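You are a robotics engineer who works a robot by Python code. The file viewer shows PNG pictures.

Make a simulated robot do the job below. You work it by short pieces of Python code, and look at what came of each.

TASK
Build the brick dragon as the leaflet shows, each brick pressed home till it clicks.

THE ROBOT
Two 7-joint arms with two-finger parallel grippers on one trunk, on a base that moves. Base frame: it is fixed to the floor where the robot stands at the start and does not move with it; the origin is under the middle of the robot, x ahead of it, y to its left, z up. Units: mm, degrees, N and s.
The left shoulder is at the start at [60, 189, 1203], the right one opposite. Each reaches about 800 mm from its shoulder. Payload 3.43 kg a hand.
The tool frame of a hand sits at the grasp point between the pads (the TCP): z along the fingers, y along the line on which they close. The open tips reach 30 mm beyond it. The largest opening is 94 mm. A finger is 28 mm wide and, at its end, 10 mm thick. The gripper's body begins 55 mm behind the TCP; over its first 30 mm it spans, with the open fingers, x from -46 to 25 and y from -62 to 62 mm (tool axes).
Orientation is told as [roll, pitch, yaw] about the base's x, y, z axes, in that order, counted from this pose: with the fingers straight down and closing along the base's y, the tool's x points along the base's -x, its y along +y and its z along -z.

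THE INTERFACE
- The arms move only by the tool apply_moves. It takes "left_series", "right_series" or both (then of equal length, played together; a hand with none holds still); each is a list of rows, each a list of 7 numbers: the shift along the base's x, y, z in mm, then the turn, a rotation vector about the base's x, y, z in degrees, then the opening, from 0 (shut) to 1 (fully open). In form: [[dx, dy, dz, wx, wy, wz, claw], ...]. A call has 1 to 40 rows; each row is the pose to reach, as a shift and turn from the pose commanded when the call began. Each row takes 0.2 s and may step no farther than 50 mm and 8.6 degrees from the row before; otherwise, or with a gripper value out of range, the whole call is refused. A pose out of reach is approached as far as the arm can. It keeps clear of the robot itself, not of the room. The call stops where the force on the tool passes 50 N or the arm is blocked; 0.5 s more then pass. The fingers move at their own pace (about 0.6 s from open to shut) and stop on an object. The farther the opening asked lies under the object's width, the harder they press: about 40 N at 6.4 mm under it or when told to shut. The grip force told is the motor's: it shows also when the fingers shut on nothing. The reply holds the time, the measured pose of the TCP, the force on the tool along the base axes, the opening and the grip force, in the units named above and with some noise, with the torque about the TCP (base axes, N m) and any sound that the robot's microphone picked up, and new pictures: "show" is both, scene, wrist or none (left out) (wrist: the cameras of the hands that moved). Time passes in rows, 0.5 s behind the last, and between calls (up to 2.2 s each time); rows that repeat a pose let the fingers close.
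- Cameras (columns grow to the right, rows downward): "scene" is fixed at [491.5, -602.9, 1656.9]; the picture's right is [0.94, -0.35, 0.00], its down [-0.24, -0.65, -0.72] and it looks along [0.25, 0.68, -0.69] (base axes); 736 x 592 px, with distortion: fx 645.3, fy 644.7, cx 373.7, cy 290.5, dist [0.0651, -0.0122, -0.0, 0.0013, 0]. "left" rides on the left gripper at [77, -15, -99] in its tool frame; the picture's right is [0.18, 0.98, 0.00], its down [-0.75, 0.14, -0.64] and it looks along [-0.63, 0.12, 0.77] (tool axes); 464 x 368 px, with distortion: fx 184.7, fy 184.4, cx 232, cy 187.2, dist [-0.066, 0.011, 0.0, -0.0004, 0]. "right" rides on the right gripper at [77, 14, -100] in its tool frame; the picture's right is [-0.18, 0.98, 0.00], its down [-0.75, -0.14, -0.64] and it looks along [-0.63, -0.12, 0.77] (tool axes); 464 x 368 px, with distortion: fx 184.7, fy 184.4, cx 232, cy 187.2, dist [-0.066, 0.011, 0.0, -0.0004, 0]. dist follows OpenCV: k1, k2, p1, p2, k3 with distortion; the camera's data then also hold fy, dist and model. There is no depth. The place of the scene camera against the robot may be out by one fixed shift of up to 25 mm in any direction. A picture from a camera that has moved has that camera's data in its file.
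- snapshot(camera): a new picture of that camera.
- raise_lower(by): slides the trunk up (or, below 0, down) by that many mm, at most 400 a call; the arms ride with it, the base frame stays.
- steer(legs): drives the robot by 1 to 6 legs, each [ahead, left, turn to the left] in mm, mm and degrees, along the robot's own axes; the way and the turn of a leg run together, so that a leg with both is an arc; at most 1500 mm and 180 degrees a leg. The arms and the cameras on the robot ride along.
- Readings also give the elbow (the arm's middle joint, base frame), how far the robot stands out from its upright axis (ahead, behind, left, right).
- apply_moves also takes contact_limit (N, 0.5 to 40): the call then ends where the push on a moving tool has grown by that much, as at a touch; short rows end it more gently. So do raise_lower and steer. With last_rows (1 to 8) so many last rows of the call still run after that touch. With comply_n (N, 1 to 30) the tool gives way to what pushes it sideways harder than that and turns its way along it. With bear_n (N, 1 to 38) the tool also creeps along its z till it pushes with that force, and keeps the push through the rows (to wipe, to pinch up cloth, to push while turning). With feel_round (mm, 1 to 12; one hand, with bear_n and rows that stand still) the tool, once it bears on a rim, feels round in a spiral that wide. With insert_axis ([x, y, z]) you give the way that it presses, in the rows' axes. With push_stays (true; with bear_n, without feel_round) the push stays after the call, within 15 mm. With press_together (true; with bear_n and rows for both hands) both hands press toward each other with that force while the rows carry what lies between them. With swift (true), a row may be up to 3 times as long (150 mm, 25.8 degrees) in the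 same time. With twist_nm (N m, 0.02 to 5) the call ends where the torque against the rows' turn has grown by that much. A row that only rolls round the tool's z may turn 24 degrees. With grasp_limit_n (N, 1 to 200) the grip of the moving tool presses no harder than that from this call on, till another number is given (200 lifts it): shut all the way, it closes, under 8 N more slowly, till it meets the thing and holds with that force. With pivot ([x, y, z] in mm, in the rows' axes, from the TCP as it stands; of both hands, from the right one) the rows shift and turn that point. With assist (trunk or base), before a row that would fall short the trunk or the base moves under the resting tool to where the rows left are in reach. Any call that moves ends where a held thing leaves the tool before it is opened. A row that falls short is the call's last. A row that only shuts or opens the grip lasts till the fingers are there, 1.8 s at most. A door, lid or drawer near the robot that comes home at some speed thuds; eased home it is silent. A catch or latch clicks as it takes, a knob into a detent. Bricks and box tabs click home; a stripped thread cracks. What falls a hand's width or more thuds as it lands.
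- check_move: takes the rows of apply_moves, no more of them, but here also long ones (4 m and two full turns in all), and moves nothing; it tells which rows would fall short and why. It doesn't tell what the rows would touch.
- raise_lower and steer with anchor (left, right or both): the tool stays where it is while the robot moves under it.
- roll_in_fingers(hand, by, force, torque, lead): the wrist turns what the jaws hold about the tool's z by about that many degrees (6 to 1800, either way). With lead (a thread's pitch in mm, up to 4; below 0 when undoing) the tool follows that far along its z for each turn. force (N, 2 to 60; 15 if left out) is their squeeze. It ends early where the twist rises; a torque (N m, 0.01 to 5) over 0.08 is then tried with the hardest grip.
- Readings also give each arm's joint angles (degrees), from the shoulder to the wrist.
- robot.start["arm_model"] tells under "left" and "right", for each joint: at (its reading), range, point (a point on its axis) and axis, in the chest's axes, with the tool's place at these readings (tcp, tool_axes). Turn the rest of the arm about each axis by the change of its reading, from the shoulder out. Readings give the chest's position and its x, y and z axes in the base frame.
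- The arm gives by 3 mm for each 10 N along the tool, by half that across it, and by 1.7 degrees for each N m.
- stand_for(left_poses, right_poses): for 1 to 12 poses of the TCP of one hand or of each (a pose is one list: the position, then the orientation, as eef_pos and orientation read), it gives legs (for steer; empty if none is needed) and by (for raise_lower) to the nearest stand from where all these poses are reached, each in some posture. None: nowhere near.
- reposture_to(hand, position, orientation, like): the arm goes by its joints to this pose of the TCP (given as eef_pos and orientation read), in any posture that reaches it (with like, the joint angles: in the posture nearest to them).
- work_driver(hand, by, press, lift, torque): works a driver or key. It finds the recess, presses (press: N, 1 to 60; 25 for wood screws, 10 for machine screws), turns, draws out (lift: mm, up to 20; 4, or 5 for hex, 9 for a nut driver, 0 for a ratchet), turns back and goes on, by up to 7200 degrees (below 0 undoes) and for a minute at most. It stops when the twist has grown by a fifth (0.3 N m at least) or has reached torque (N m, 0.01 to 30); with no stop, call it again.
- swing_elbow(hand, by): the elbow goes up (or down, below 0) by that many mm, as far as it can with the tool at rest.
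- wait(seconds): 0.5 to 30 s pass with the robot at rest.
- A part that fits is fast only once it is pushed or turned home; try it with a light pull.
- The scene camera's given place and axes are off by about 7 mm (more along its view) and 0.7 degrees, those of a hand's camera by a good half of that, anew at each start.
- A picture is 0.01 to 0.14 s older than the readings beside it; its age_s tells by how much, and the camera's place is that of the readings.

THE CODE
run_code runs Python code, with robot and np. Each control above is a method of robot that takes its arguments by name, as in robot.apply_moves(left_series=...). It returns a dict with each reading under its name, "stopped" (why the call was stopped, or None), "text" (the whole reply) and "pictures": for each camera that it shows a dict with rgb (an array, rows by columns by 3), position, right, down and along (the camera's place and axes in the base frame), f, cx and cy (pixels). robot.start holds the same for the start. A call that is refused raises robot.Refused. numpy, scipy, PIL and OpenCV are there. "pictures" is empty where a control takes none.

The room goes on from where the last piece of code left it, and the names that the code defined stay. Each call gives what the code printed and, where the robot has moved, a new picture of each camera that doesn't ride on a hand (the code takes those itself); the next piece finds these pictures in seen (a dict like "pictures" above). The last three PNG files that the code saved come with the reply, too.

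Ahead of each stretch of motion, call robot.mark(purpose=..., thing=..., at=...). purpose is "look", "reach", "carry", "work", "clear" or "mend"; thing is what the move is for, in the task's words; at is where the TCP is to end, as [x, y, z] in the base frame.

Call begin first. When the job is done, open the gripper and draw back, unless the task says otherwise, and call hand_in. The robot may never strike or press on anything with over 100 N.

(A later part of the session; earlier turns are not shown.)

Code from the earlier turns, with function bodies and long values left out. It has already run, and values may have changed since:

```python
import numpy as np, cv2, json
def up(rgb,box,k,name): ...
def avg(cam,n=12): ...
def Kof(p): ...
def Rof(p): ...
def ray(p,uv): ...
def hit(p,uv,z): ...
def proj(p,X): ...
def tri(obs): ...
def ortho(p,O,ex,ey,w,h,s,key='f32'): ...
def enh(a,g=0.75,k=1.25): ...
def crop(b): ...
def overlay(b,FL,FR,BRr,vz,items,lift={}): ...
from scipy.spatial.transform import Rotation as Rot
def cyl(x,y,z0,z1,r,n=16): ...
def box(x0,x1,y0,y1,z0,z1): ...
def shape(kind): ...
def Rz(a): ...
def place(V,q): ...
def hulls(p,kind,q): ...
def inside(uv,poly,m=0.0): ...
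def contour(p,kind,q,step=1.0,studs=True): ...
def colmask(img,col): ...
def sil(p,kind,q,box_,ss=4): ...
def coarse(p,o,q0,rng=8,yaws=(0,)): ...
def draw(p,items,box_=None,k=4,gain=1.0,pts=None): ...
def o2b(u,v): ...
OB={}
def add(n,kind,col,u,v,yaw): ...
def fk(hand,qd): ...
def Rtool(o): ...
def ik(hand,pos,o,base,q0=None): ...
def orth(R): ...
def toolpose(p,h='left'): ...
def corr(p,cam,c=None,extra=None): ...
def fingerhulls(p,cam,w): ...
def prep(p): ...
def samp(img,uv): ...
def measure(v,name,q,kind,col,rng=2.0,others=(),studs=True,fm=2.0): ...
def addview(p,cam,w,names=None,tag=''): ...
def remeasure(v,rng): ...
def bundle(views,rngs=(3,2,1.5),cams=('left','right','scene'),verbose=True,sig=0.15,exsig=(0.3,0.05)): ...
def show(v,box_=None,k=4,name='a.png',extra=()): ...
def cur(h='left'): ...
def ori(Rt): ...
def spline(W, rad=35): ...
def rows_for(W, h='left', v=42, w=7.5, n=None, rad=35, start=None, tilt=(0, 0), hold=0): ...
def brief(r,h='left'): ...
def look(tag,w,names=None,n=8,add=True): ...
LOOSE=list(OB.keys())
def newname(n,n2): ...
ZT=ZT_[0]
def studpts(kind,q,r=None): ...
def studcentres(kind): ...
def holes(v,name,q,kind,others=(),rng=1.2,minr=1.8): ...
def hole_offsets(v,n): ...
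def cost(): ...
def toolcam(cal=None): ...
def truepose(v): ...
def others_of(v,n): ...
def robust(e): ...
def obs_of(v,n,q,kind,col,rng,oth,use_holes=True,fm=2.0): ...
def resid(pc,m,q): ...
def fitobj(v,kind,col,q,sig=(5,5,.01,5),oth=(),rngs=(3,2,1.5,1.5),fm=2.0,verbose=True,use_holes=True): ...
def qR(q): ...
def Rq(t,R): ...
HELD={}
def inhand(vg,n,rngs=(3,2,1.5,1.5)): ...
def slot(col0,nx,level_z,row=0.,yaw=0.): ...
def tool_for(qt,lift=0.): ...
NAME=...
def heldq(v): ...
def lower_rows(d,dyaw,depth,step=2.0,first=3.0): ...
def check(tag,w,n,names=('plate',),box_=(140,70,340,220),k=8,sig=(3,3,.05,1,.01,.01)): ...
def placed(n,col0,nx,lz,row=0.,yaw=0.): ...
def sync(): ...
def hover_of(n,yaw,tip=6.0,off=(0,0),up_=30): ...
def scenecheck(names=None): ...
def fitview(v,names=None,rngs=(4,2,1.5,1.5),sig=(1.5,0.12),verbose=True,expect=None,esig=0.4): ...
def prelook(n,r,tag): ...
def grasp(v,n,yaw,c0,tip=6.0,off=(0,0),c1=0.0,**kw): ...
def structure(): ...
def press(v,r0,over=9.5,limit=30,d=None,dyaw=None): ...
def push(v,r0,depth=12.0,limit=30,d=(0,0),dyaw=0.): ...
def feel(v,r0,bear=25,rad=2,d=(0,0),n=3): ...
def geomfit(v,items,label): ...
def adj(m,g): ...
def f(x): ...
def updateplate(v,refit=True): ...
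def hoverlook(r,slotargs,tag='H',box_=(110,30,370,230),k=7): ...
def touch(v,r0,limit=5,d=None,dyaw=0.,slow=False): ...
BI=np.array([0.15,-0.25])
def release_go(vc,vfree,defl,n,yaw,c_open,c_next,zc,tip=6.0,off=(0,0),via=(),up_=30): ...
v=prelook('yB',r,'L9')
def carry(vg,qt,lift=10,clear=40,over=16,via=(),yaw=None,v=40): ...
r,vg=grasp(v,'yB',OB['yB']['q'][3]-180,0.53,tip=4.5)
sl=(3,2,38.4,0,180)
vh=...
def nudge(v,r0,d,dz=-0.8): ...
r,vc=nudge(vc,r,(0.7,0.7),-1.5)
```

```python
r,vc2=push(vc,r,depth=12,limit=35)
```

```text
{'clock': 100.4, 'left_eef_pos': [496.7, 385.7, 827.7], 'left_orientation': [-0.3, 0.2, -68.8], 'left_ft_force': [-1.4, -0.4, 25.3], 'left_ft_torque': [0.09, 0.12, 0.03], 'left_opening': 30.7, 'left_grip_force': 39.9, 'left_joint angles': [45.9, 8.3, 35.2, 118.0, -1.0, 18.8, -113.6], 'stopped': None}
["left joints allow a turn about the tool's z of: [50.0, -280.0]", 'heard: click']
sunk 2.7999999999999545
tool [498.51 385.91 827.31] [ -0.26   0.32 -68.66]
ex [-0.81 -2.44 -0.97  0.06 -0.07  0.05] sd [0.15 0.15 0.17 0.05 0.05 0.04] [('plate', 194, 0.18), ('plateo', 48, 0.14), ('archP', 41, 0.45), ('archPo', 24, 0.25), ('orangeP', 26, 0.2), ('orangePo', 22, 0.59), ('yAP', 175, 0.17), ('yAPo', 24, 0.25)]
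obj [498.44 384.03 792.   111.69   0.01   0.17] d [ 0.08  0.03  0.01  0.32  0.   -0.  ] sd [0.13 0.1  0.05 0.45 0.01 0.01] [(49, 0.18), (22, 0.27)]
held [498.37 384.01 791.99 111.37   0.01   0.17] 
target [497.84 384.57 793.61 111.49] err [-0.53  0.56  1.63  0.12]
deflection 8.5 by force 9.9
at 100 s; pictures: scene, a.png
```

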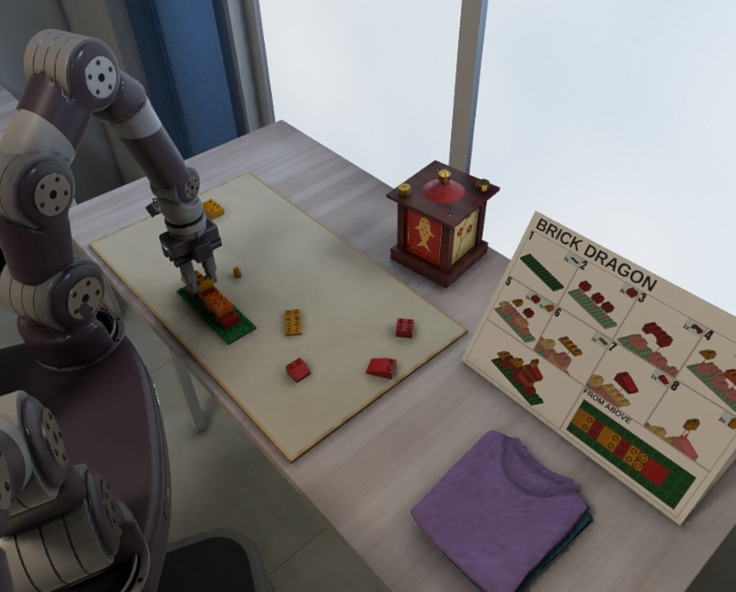

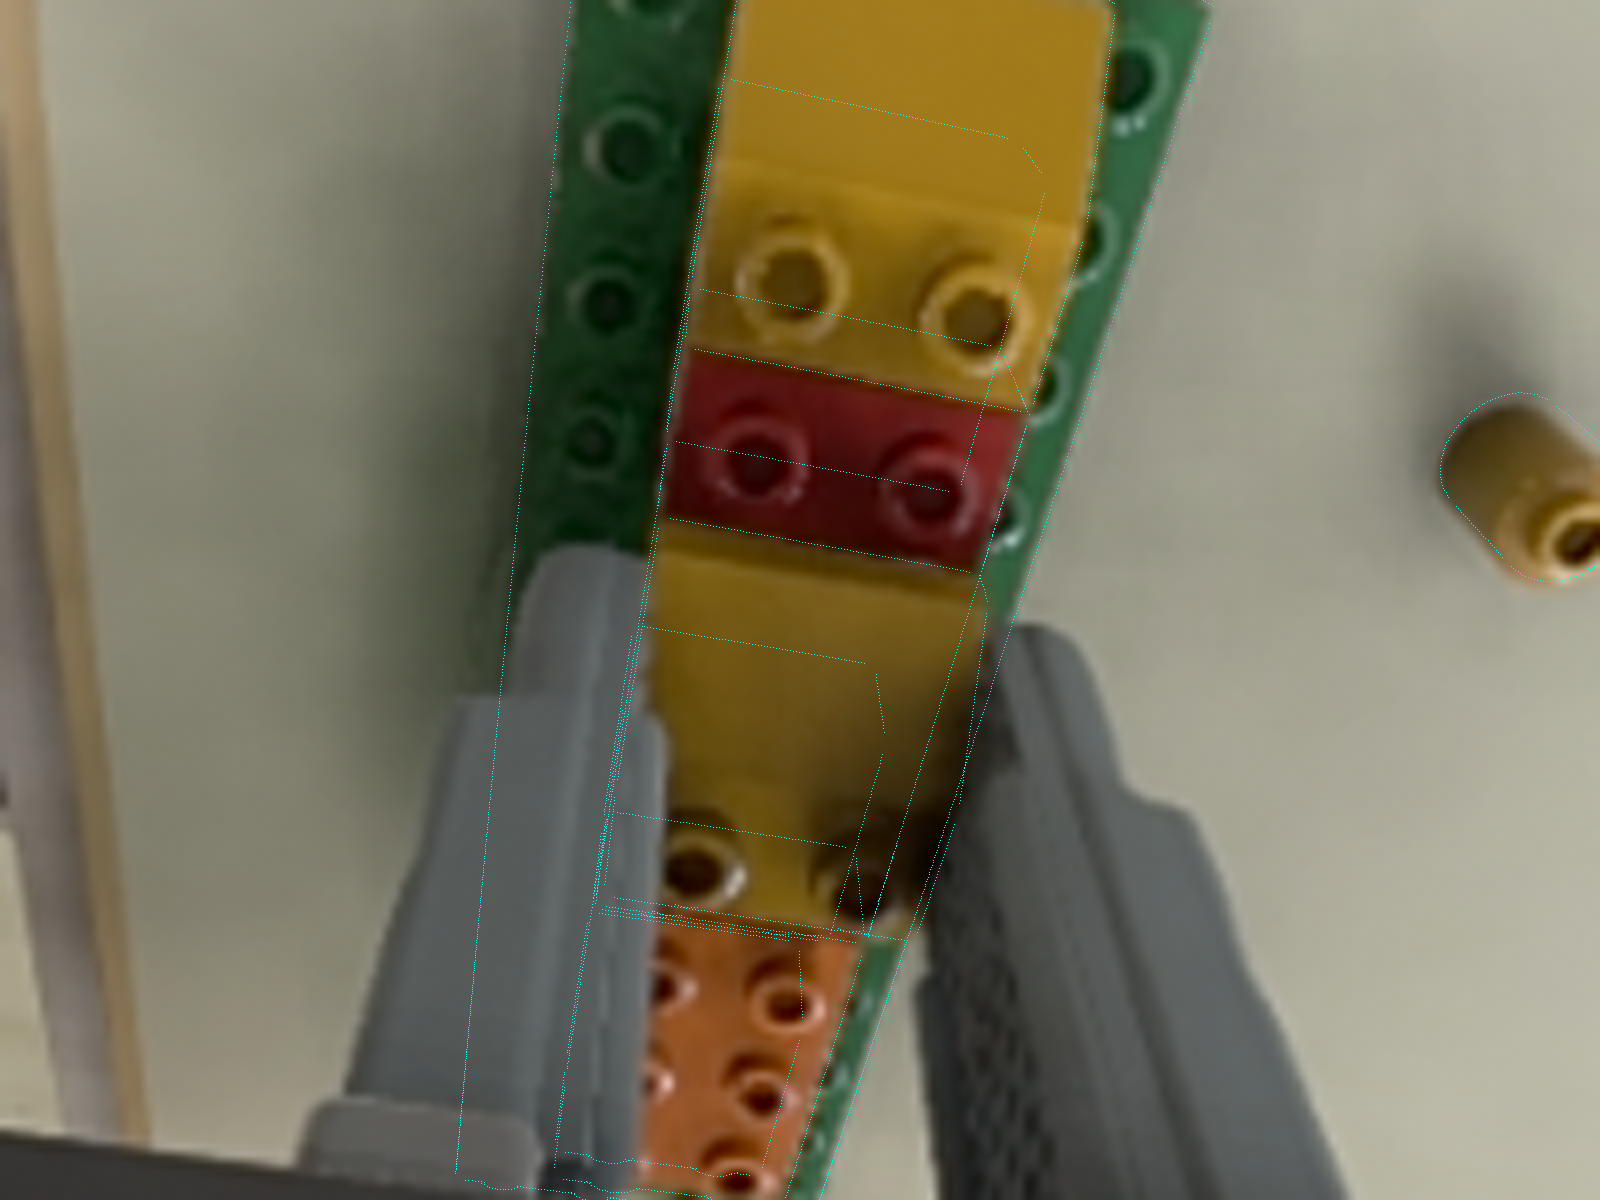

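```python
placed('yB',3,2,38.4,0,180)
_rows_for=rows_for
def rows_for(W,h='left',start=None,**kw):
    T,Rt=start or cur(h); o=ori(Rt); full=Rot.from_matrix(Rt@Rtool([0,0,o[2]]).T).as_rotvec()
    Rt2=Rot.from_rotvec(full*0.45).as_matrix()@Rtool([0,0,o[2]])   # take out only part of the tilt: the wrist overshoots
    return _rows_for(W,h,start=(T,Rt2),**kw)
r=release_go(vc2,vc,9.3,'r4',OB['r4']['q'][3],0.50,0.53,zc=ZT+6.4+61.6+30+18,tip=5,up_=28)
v=prelook('r4',r,'L10')
vs=dict(p=avg('scene',6),cam='scene',w=0,names=list(LOOSE),tag='s'); updateplate(vs)
```

```text
{'clock': 104.2, 'left_eef_pos': [835.9, 171.4, 812.7], 'left_orientation': [0.1, 0.3, -28.5], 'left_ft_force': [-0.5, 1.0, -0.5], 'left_ft_torque': [0.0, -0.01, 0.04], 'left_opening': 49.8, 'left_grip_force': 0.0, 'left_joint angles': [-1.8, 54.7, 12.0, 59.5, -0.2, 53.8, -26.4], 'stopped': None}
["left joints allow a turn about the tool's z of: [140.0, -190.0]"]
tool [835.17 170.01 812.22] [  0.2    0.03 -28.36]
ex [ 1.04  0.53  0.46 -0.01 -0.01 -0.01] sd [0.36 0.34 0.28 0.11 0.11 0.1 ] [('rs', 203, 0.08), ('rso', 24, 0.25)]
obj [836.08 170.47 748.81 -28.03] d [-0.21  0.2   0.    0.04] sd [0.07 0.06 0.01 0.31] [(137, 0.1), (46, 0.2)]
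obj [836.26 170.29 748.81 -28.13] d [-0.03  0.02  0.   -0.1 ] sd [0.07 0.06 0.01 0.31] [(137, 0.09), (46, 0.21)]
plate [509.41 355.58 748.81 -68.45] moved [-0.15  0.79  0.    0.05]
at 104 s; pictures: scene, a.png
```

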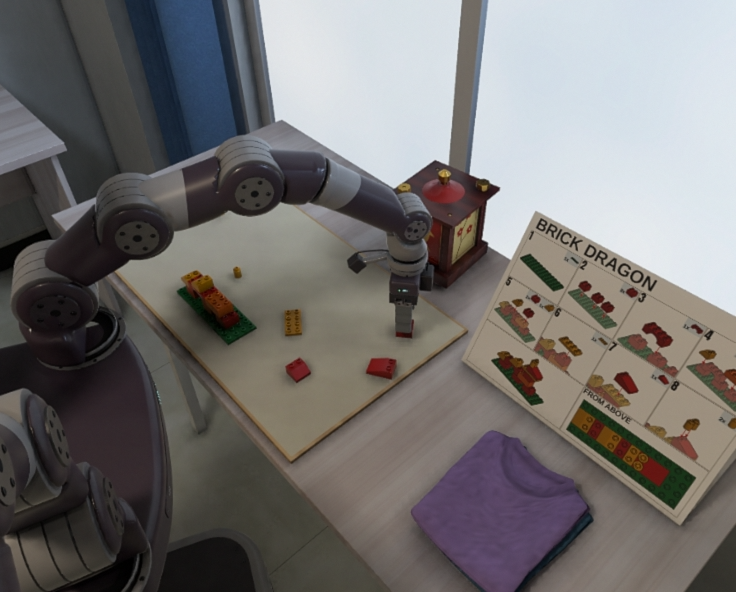

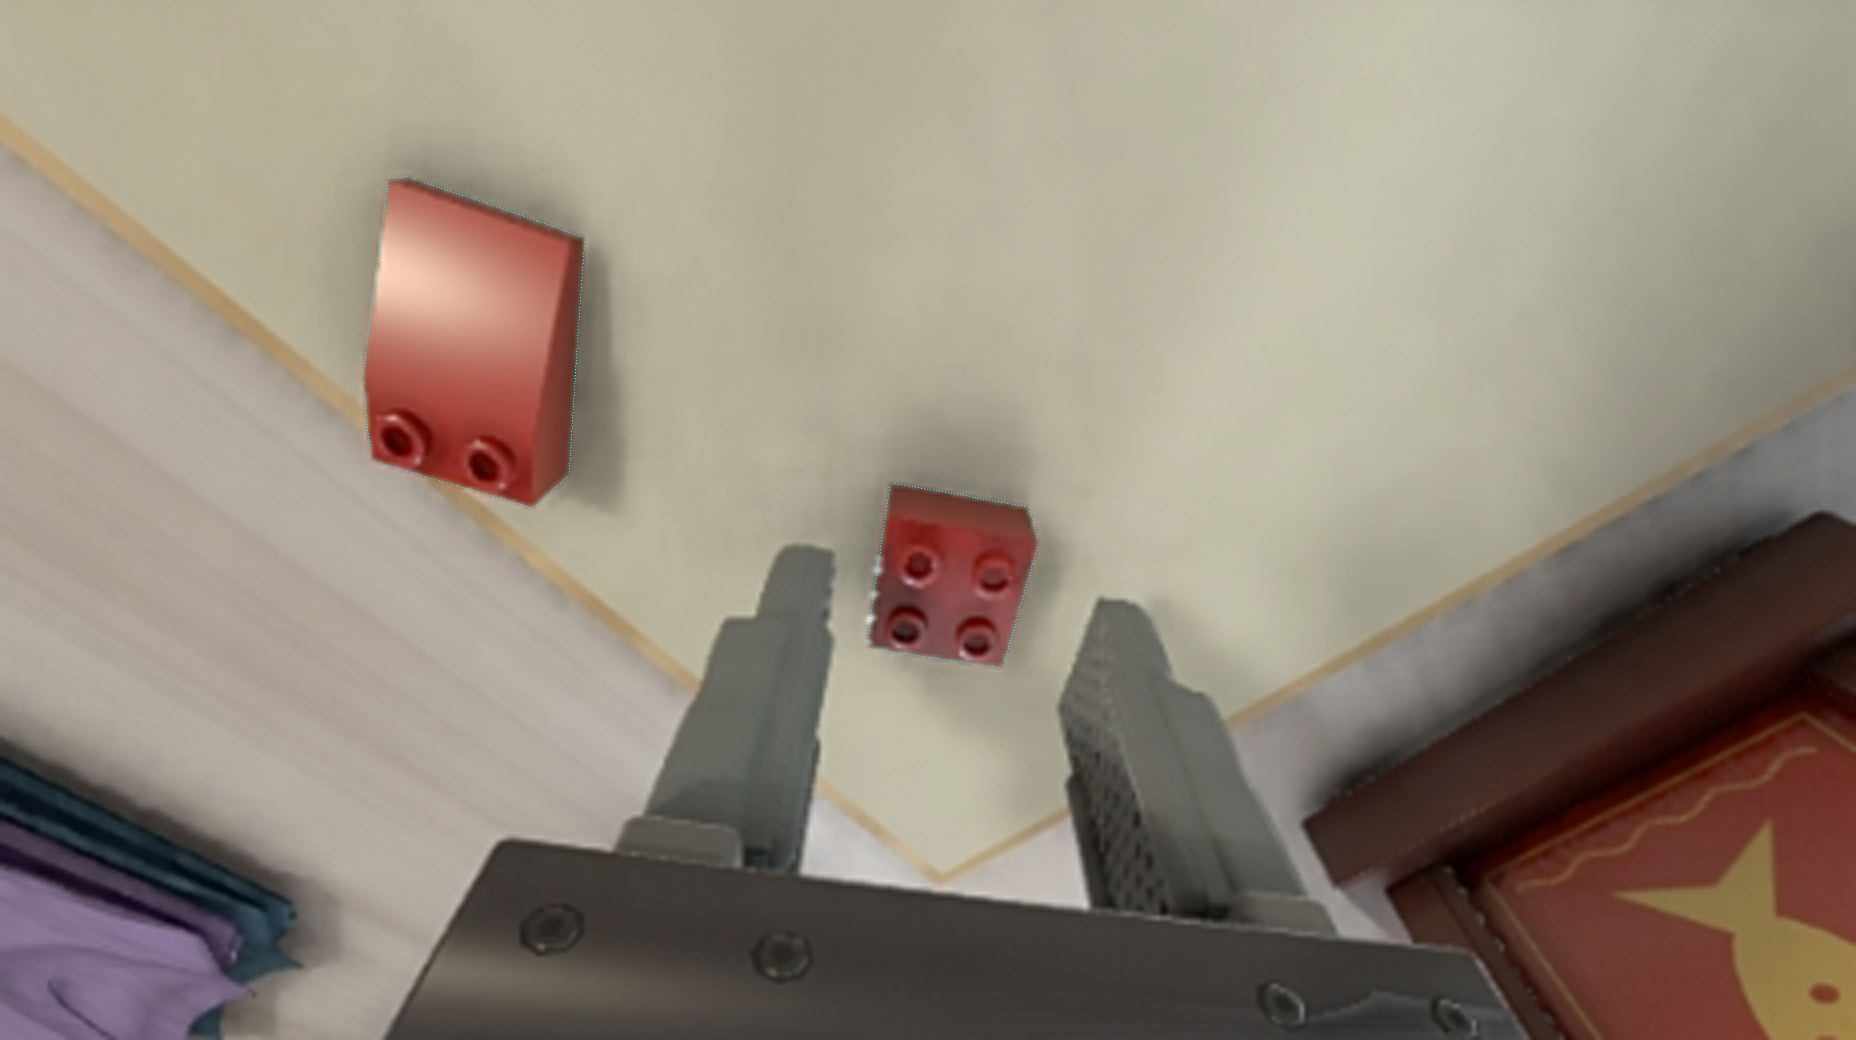

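```python
r,vg=grasp(v,'r4',OB['r4']['q'][3],0.53,tip=5)
sl=(7,2,38.4,0,0)
if 28<r['left_opening']<32:
    r=carry(vg,slot(*sl),lift=10,clear=38,over=24)
    vh=hoverlook(r,sl)
```

```text
shift [ -0.4  -0.7 -28.9] yaw 0.36
{'clock': 106.0, 'left_eef_pos': [834.7, 170.1, 785.0], 'left_orientation': [-0.1, -0.2, -27.9], 'left_ft_force': [-0.7, 0.1, 0.2], 'left_ft_torque': [0.03, -0.01, 0.0], 'left_opening': 30.6, 'left_grip_force': 39.8, 'left_joint angles': [-1.7, 57.4, 13.1, 58.7, 0.2, 50.6, -26.2], 'stopped': None}
["left joints allow a turn about the tool's z of: [140.0, -190.0]"]
tool [834.58 170.13 783.39] [ -0.08  -0.16 -27.97]
ex [ 1.32 -0.11  0.26 -0.   -0.02  0.  ] sd [0.29 0.26 0.22 0.11 0.1  0.09] [('rs', 247, 0.1), ('rso', 24, 0.28)]
tool vs aim [ 0.01  0.35 -0.13]
obj [836.32 170.51 748.81 -27.6 ] d [ 0.06  0.22 -0.    0.53] sd [0.08 0.09 0.01 0.36] [(89, 0.12), (30, 0.21)]
in hand [ 0.    0.65 34.87] [0.37 0.08 0.18]
{'clock': 108.8, 'left_eef_pos': [520.3, 327.4, 840.3], 'left_orientation': [-0.1, -0.2, -68.5], 'left_ft_force': [0.0, 0.1, 0.5], 'left_ft_torque': [-0.03, 0.01, 0.0], 'left_opening': 30.4, 'left_grip_force': 40.3, 'left_joint angles': [33.4, 2.3, 36.4, 122.2, 0.7, 19.2, -102.4], 'stopped': None}
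["left joints allow a turn about the tool's z of: [70.0, -270.0]"]
tool [520.21 326.41 839.04] [ -0.09  -0.2  -68.48]
ex [-0.19 -0.66 -1.1   0.01 -0.12  0.11] sd [0.13 0.13 0.15 0.05 0.05 0.04] [('plate', 206, 0.21), ('plateo', 78, 0.19), ('archP', 86, 0.35), ('archPo', 48, 0.29), ('orangeP', 25, 0.31), ('orangePo', 22, 0.24), ('yAP', 8, 0.24), ('yBP', 178, 0.24), ('yBPo', 24, 0.17)]
obj [521.24 325.92 803.15 -67.57   0.09  -0.05] d [ 0.22 -0.03  0.    0.43 -0.   -0.  ] sd [0.11 0.1  0.05 0.46 0.01 0.01] [(52, 0.15), (36, 0.17)]
held [521.01 325.96 803.15 -68.     0.09  -0.05] 
target [521.16 325.82 793.61 -68.45] err [ 0.15 -0.14 -9.53 -0.45]
at 109 s; pictures: scene, a.png
```

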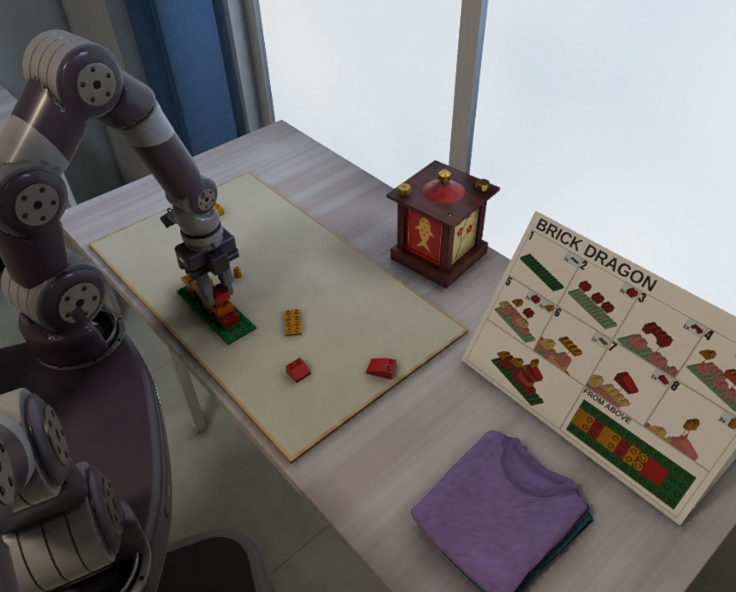

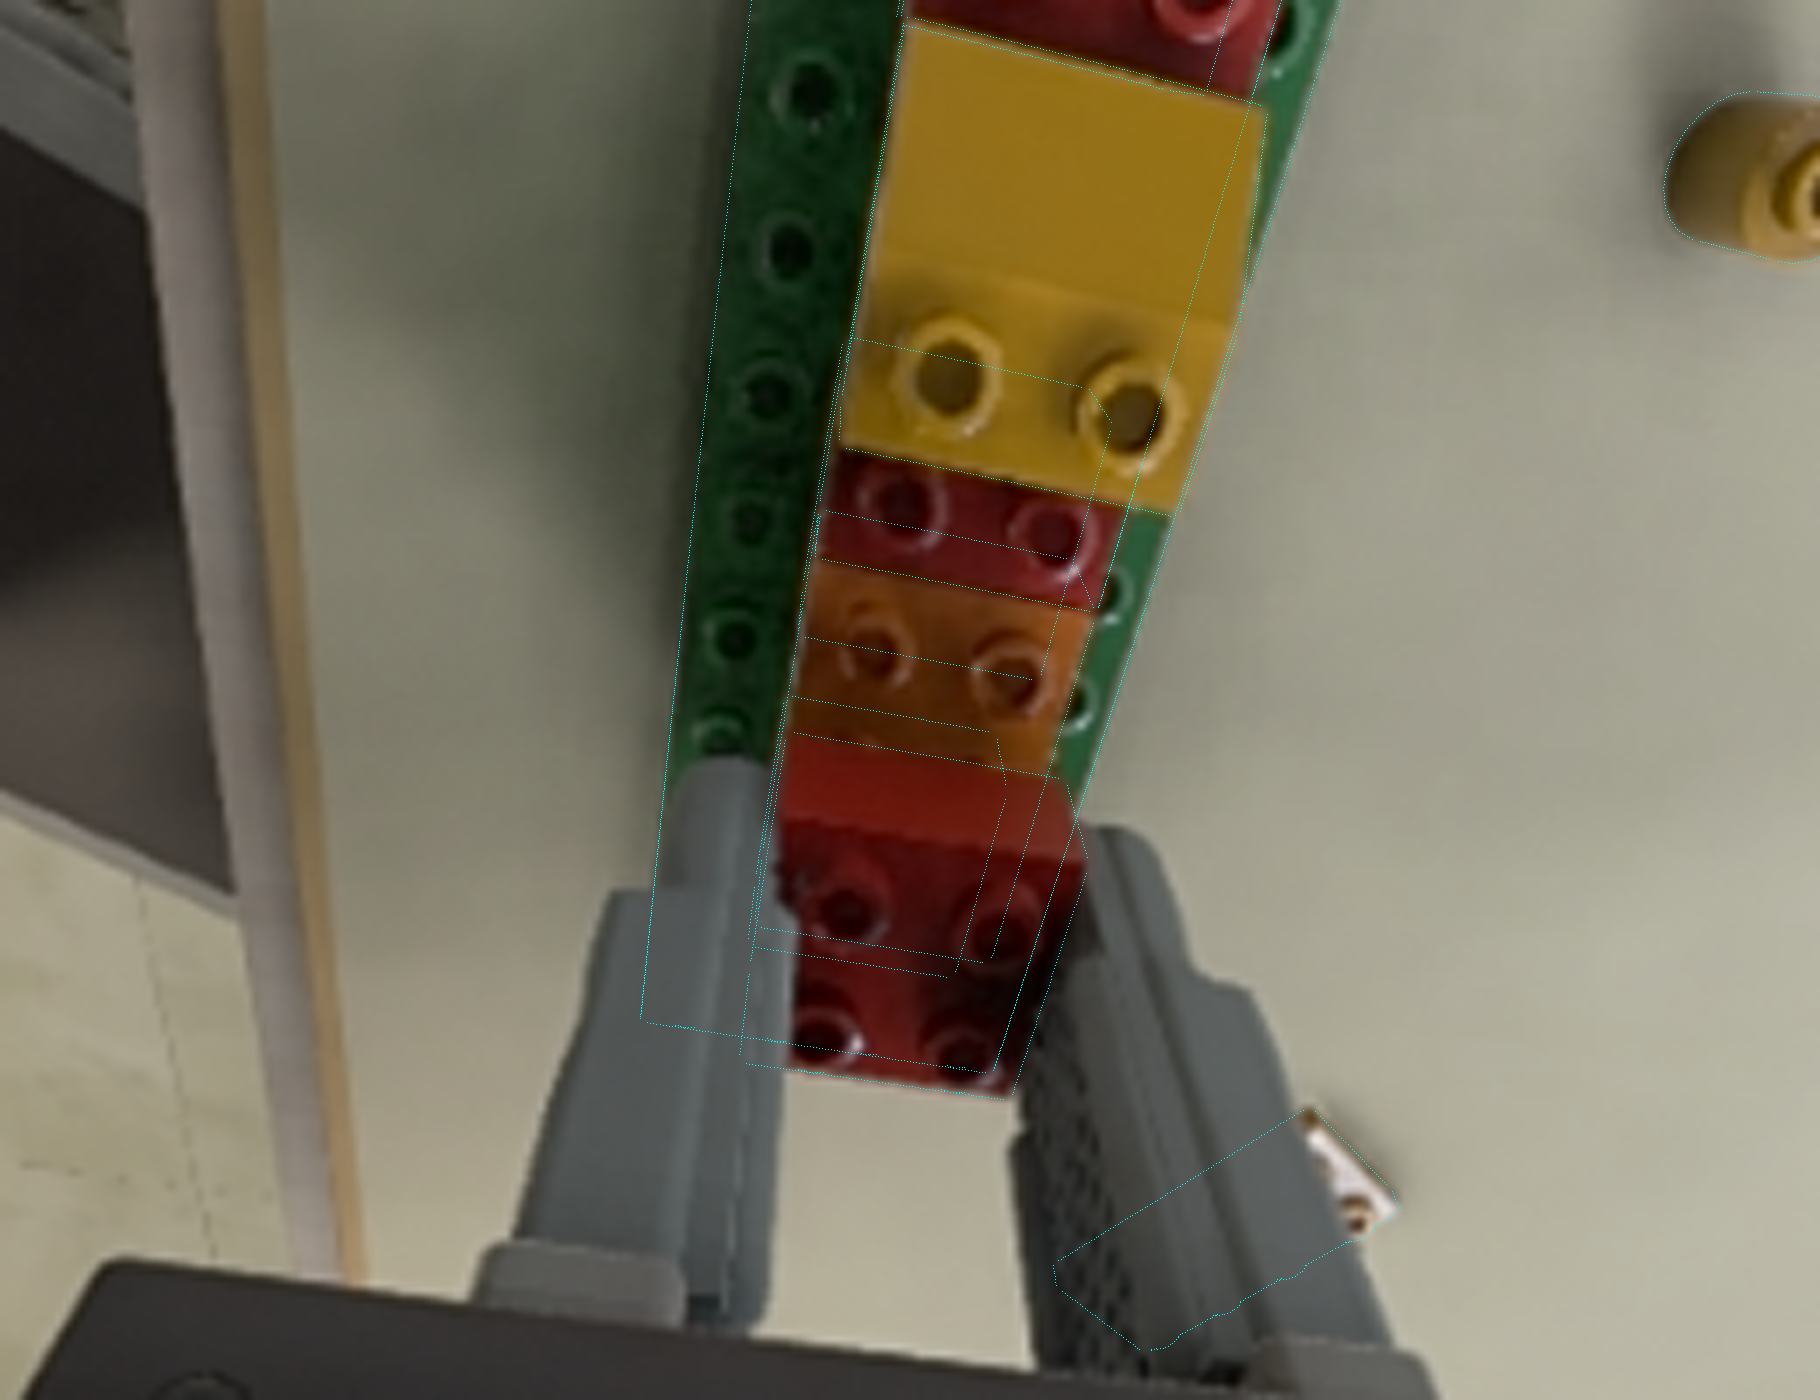

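```python
BI=np.array([0.3,-0.35])
r,vc=touch(vh,r,d=vh['err'][:2]+BI,dyaw=-0.25)
e=vc['err'][:2]+BI
if np.linalg.norm(e)<0.45 and -vc['err'][2]<2.6:
    r,vc2=push(vc,r,depth=12,limit=35)
```

```text
d [ 0.45 -0.49] dyaw -0.25 h 9.53
{'clock': 110.8, 'left_eef_pos': [520.0, 326.1, 832.5], 'left_orientation': [0.0, -0.1, -69.0], 'left_ft_force': [-0.4, 1.1, 0.9], 'left_ft_torque': [0.06, 0.02, 0.0], 'left_opening': 30.4, 'left_grip_force': 40.1, 'left_joint angles': [33.1, 3.3, 37.4, 121.8, 0.5, 17.5, -102.4], 'stopped': "stopped in row 8 (left hand): the force on the tool changed by as much as was asked; the commanded pose now lies on the row's line, as far along as the tool got"}
["left joints allow a turn about the tool's z of: [70.0, -270.0]", "stopped in row 8 (left hand): the force on the tool changed by as much as was asked; the commanded pose now lies on the row's line, as far along as the tool got"]
sunk 7.7999999999999545
tool [520.54 326.13 831.18] [  0.01  -0.2  -68.95]
ex [ 0.01 -1.23 -0.98  0.05 -0.11  0.08] sd [0.12 0.12 0.13 0.05 0.05 0.04] [('plate', 214, 0.18), ('plateo', 70, 0.18), ('archP', 96, 0.27), ('archPo', 46, 0.26), ('orangeP', 23, 0.38), ('orangePo', 24, 0.26), ('yBP', 191, 0.2), ('yBPo', 24, 0.2)]
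obj [521.78 325.18 795.35 -68.06   0.21  -0.02] d [ 0.22 -0.02  0.    0.44 -0.   -0.  ] sd [0.11 0.1  0.05 0.45 0.01 0.01] [(50, 0.15), (36, 0.19)]
held [521.56 325.2  795.35 -68.5    0.21  -0.02] 
target [521.16 325.82 793.61 -68.45] err [-0.4   0.62 -1.73  0.04]
{'clock': 112.4, 'left_eef_pos': [519.8, 325.7, 828.0], 'left_orientation': [-0.1, 0.2, -68.8], 'left_ft_force': [-2.0, -1.9, 22.9], 'left_ft_torque': [0.08, 0.27, 0.06], 'left_opening': 30.4, 'left_grip_force': 40.0, 'left_joint angles': [33.0, 4.3, 37.8, 121.1, -0.4, 17.0, -101.4], 'stopped': None}
["left joints allow a turn about the tool's z of: [70.0, -270.0]", 'heard: click']
sunk 4.5
tool [521.38 324.28 828.97] [ -0.1    0.08 -68.86]
ex [-0.54  0.51 -1.96  0.08 -0.09  0.07] sd [0.12 0.12 0.12 0.05 0.04 0.04] [('plate', 225, 0.23), ('plateo', 72, 0.27), ('archP', 98, 0.33), ('archPo', 48, 0.2), ('orangeP', 23, 0.43), ('orangePo', 24, 0.21), ('yBP', 198, 0.19), ('yBPo', 24, 0.15)]
obj [522.17 324.21 792.12 -68.19   0.09   0.3 ] d [ 0.5  -1.08  0.    0.22 -0.   -0.  ] sd [0.16 0.15 0.05 0.62 0.01 0.01] [(35, 0.35), (20, 0.61)]
held [521.67 325.28 792.11 -68.41   0.09   0.3 ] 
target [521.16 325.82 793.61 -68.45] err [-0.5   0.53  1.5  -0.04]
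deflection 8.8 by force 9.0
at 112 s; pictures: scene, a.png
```

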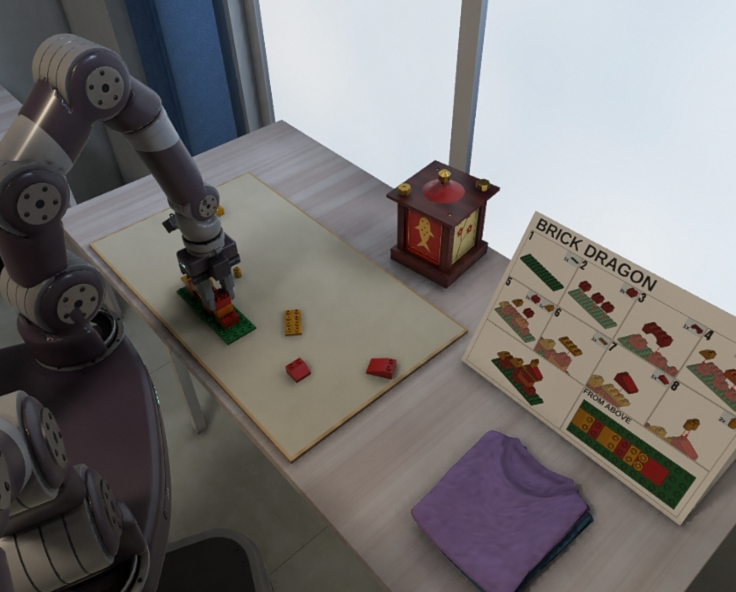

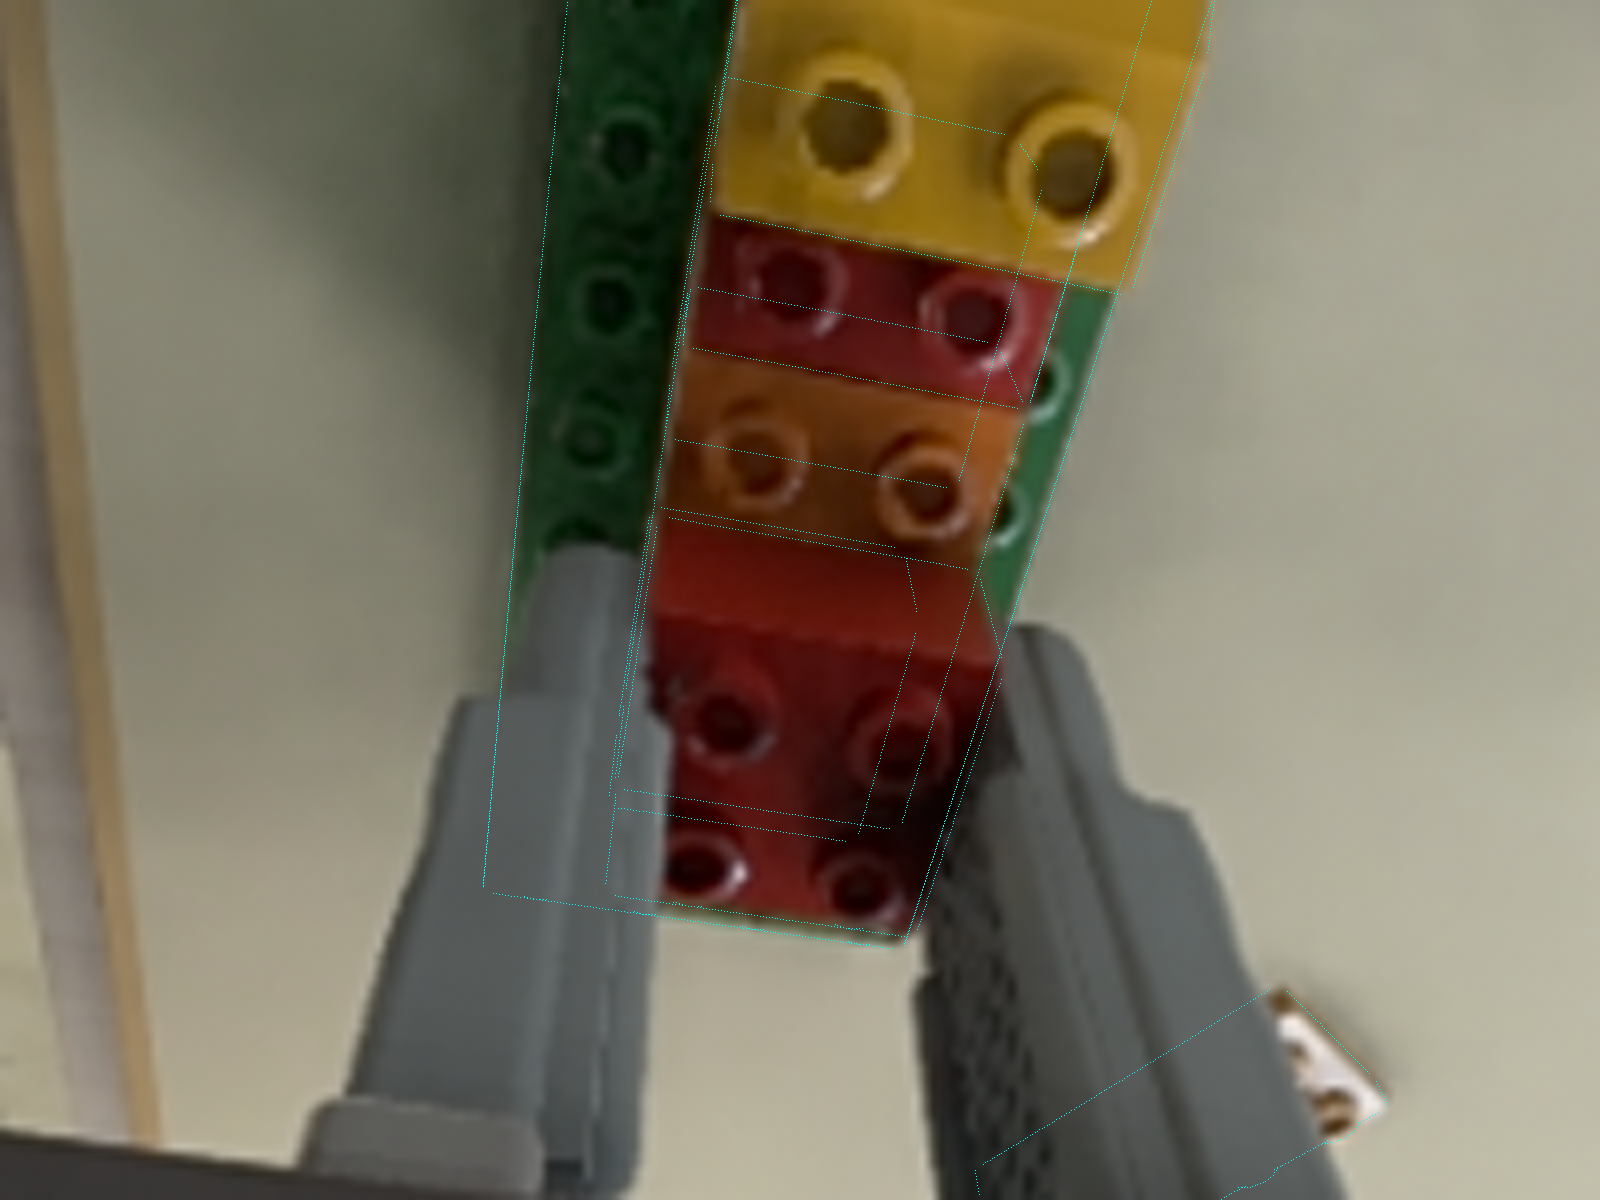

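```python
placed('r4',7,2,38.4,0,0)
r=release_go(vc2,vc,9.0,'yp',OB['yp']['q'][3],0.50,0.50,zc=ZT+6.4+61.6+30+16,tip=0,up_=26,via=[[585,295,ZT+6.4+61.6+30+10,-86]])
v=prelook('yp',r,'L11')
vs=dict(p=avg('scene',6),cam='scene',w=0,names=list(LOOSE),tag='s'); updateplate(vs)
```

```text
{'clock': 114.8, 'left_eef_pos': [642.4, 267.7, 805.6], 'left_orientation': [-0.3, 0.1, -103.3], 'left_ft_force': [-0.1, 0.3, -0.2], 'left_ft_torque': [0.04, 0.01, 0.05], 'left_opening': 47.6, 'left_grip_force': 0.1, 'left_joint angles': [13.2, 20.1, 33.0, 102.8, -0.5, 24.2, -116.0], 'stopped': None}
["left joints allow a turn about the tool's z of: [50.0, -280.0]"]
tool [641.99 266.43 805.9 ] [  -0.32    0.16 -103.25]
ex [ 1.23  0.44 -0.35  0.03  0.03 -0.02] sd [0.2  0.24 0.19 0.07 0.08 0.05] [('plate', 1677, 0.11), ('plateo', 112, 0.27), ('r2P', 57, 0.27), ('r3P', 115, 0.19), ('r3Po', 24, 0.21), ('orangeP', 30, 0.1), ('r4P', 36, 0.19), ('r4Po', 12, 0.28)]
obj [ 643.48  266.2   748.81 -103.42] d [ 0.76  0.31 -0.   -0.14] sd [0.05 0.06 0.01 0.15] [(197, 0.17), (96, 0.15)]
obj [ 643.04  266.04  748.81 -103.59] d [ 0.32  0.15 -0.   -0.17] sd [0.05 0.06 0.01 0.15] [(198, 0.18), (96, 0.19)]
plate [508.81 355.51 748.81 -68.54] moved [-0.6  -0.07  0.   -0.09]
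at 115 s; pictures: scene, a.png
```

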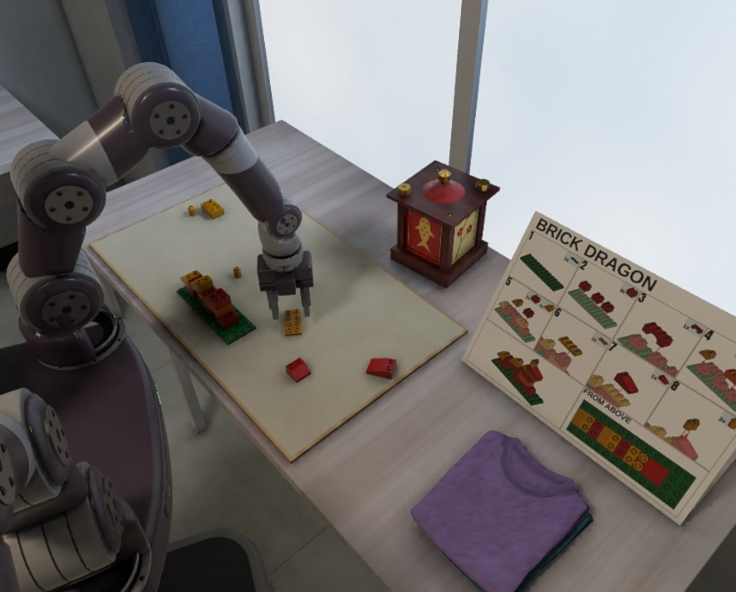

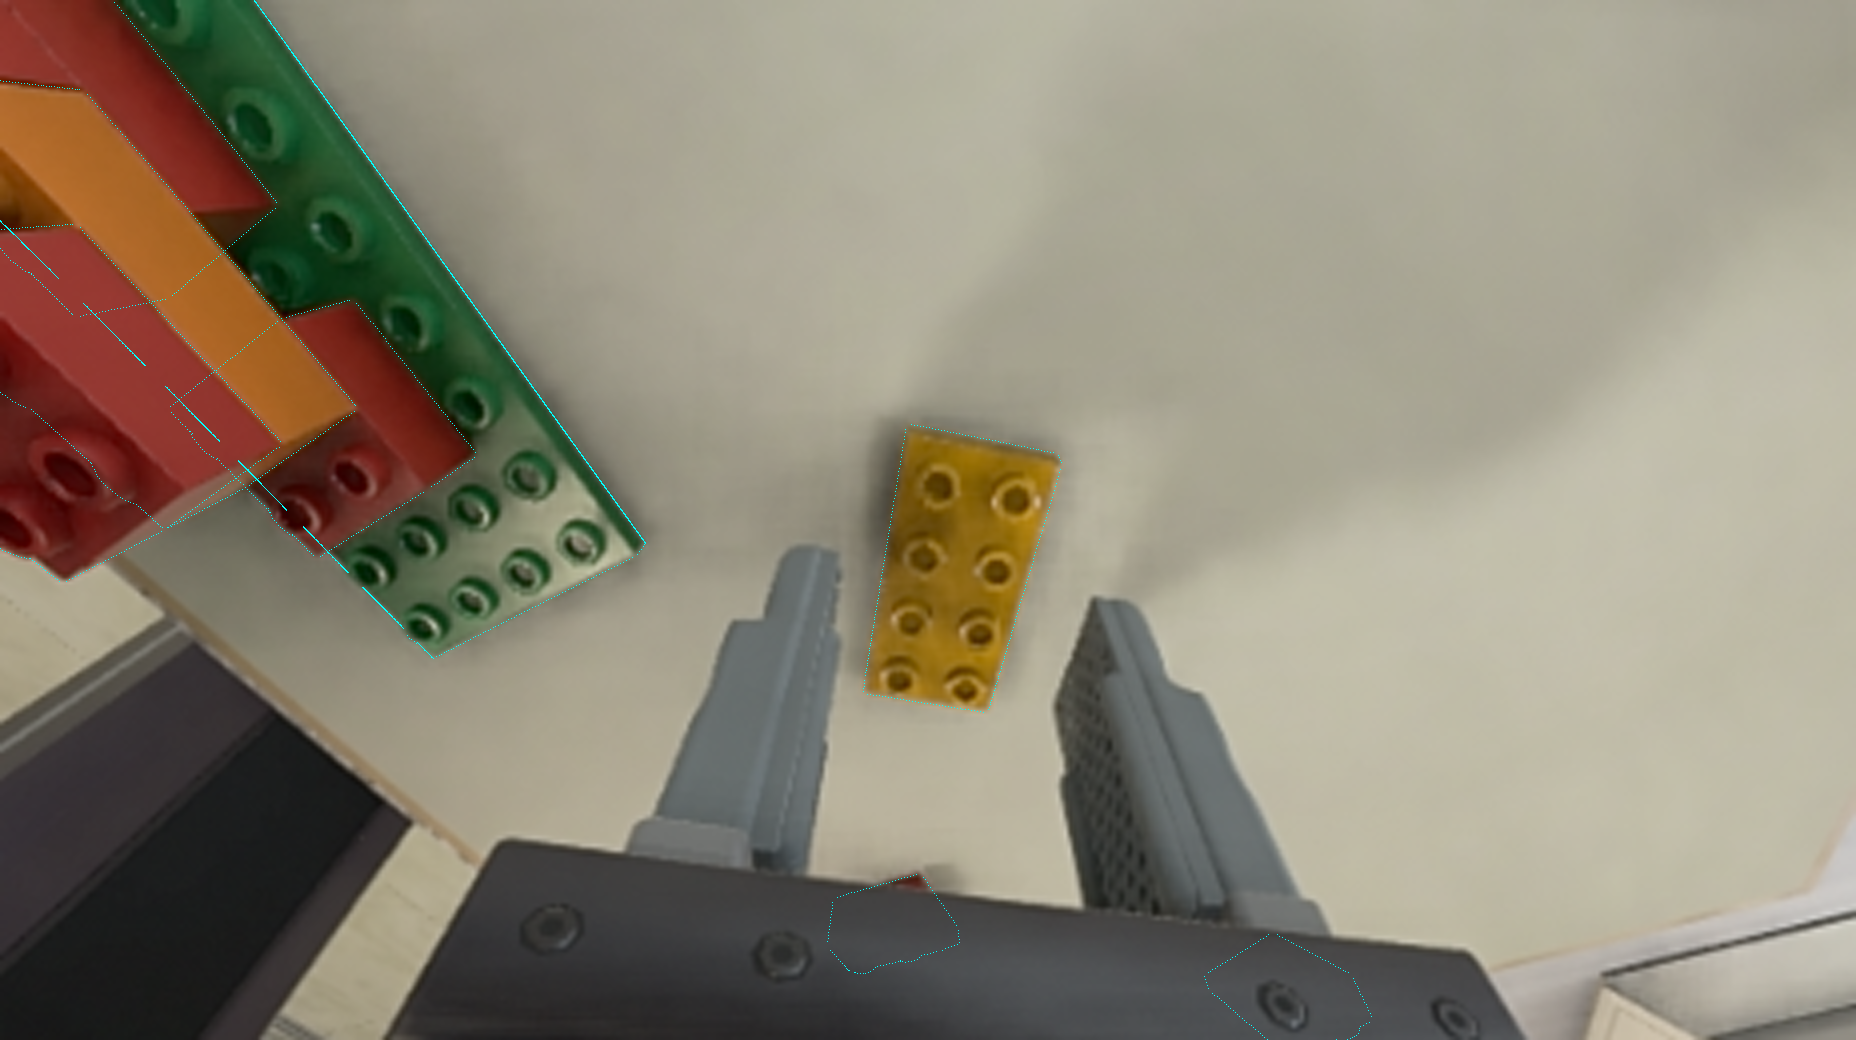

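```python
fitview(v,['yp','plate'],rngs=(2,1.5),verbose=False); OB['yp']['q']=fitobj(v,OB['yp']['kind'],'y',OB['yp']['q'],(1,1,.01,2),rngs=(1.5,1.5))
yaw=OB['yp']['q'][3]; st=truepose(v); tgt=hover_of('yp',yaw,-0.7,(0,0),0); print(tgt-st[0])
rows=rows_for([0.5,np.r_[tgt[:2],tgt[2]+14,yaw,0.5],np.r_[tgt,yaw,0.5]],v=5,rad=6,start=st)
r=robot.apply_moves(left_series=rows,contact_limit=3); brief(r)
vt=look('T',r['left_opening'],add=False); fitview(vt); print(truepose(vt)[0]-tgt); show(vt,(140,70,340,220),8)
```

```text
obj [ 642.98  265.99  748.81 -103.39] d [-0.06 -0.05  0.    0.21] sd [0.05 0.06 0.01 0.15] [(196, 0.16), (96, 0.18)]
[ -0.24  -0.84 -27.92]
{'clock': 116.9, 'left_eef_pos': [641.8, 266.3, 779.5], 'left_orientation': [0.1, 0.1, -103.2], 'left_ft_force': [-0.4, 1.3, 1.0], 'left_ft_torque': [-0.05, 0.0, 0.0], 'left_opening': 47.4, 'left_grip_force': 0.0, 'left_joint angles': [13.2, 23.7, 35.0, 101.3, -0.5, 19.9, -115.9], 'stopped': None}
["left joints allow a turn about the tool's z of: [50.0, -290.0]"]
tool [642.41 267.12 778.97] [  -0.02    0.17 -103.24]
ex [-0.93 -0.9  -0.93 -0.09  0.04  0.05] sd [0.1  0.15 0.09 0.05 0.03 0.03] [('plate', 17594, 0.11), ('plateo', 116, 0.36), ('yp', 232, 0.2), ('ypo', 96, 0.15), ('r2P', 41, 0.25), ('r3P', 135, 0.22), ('r3Po', 24, 0.25), ('orangeP', 44, 0.12)]
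[-0.81 -0.09  0.05]
at 117 s; pictures: scene, a.png
```

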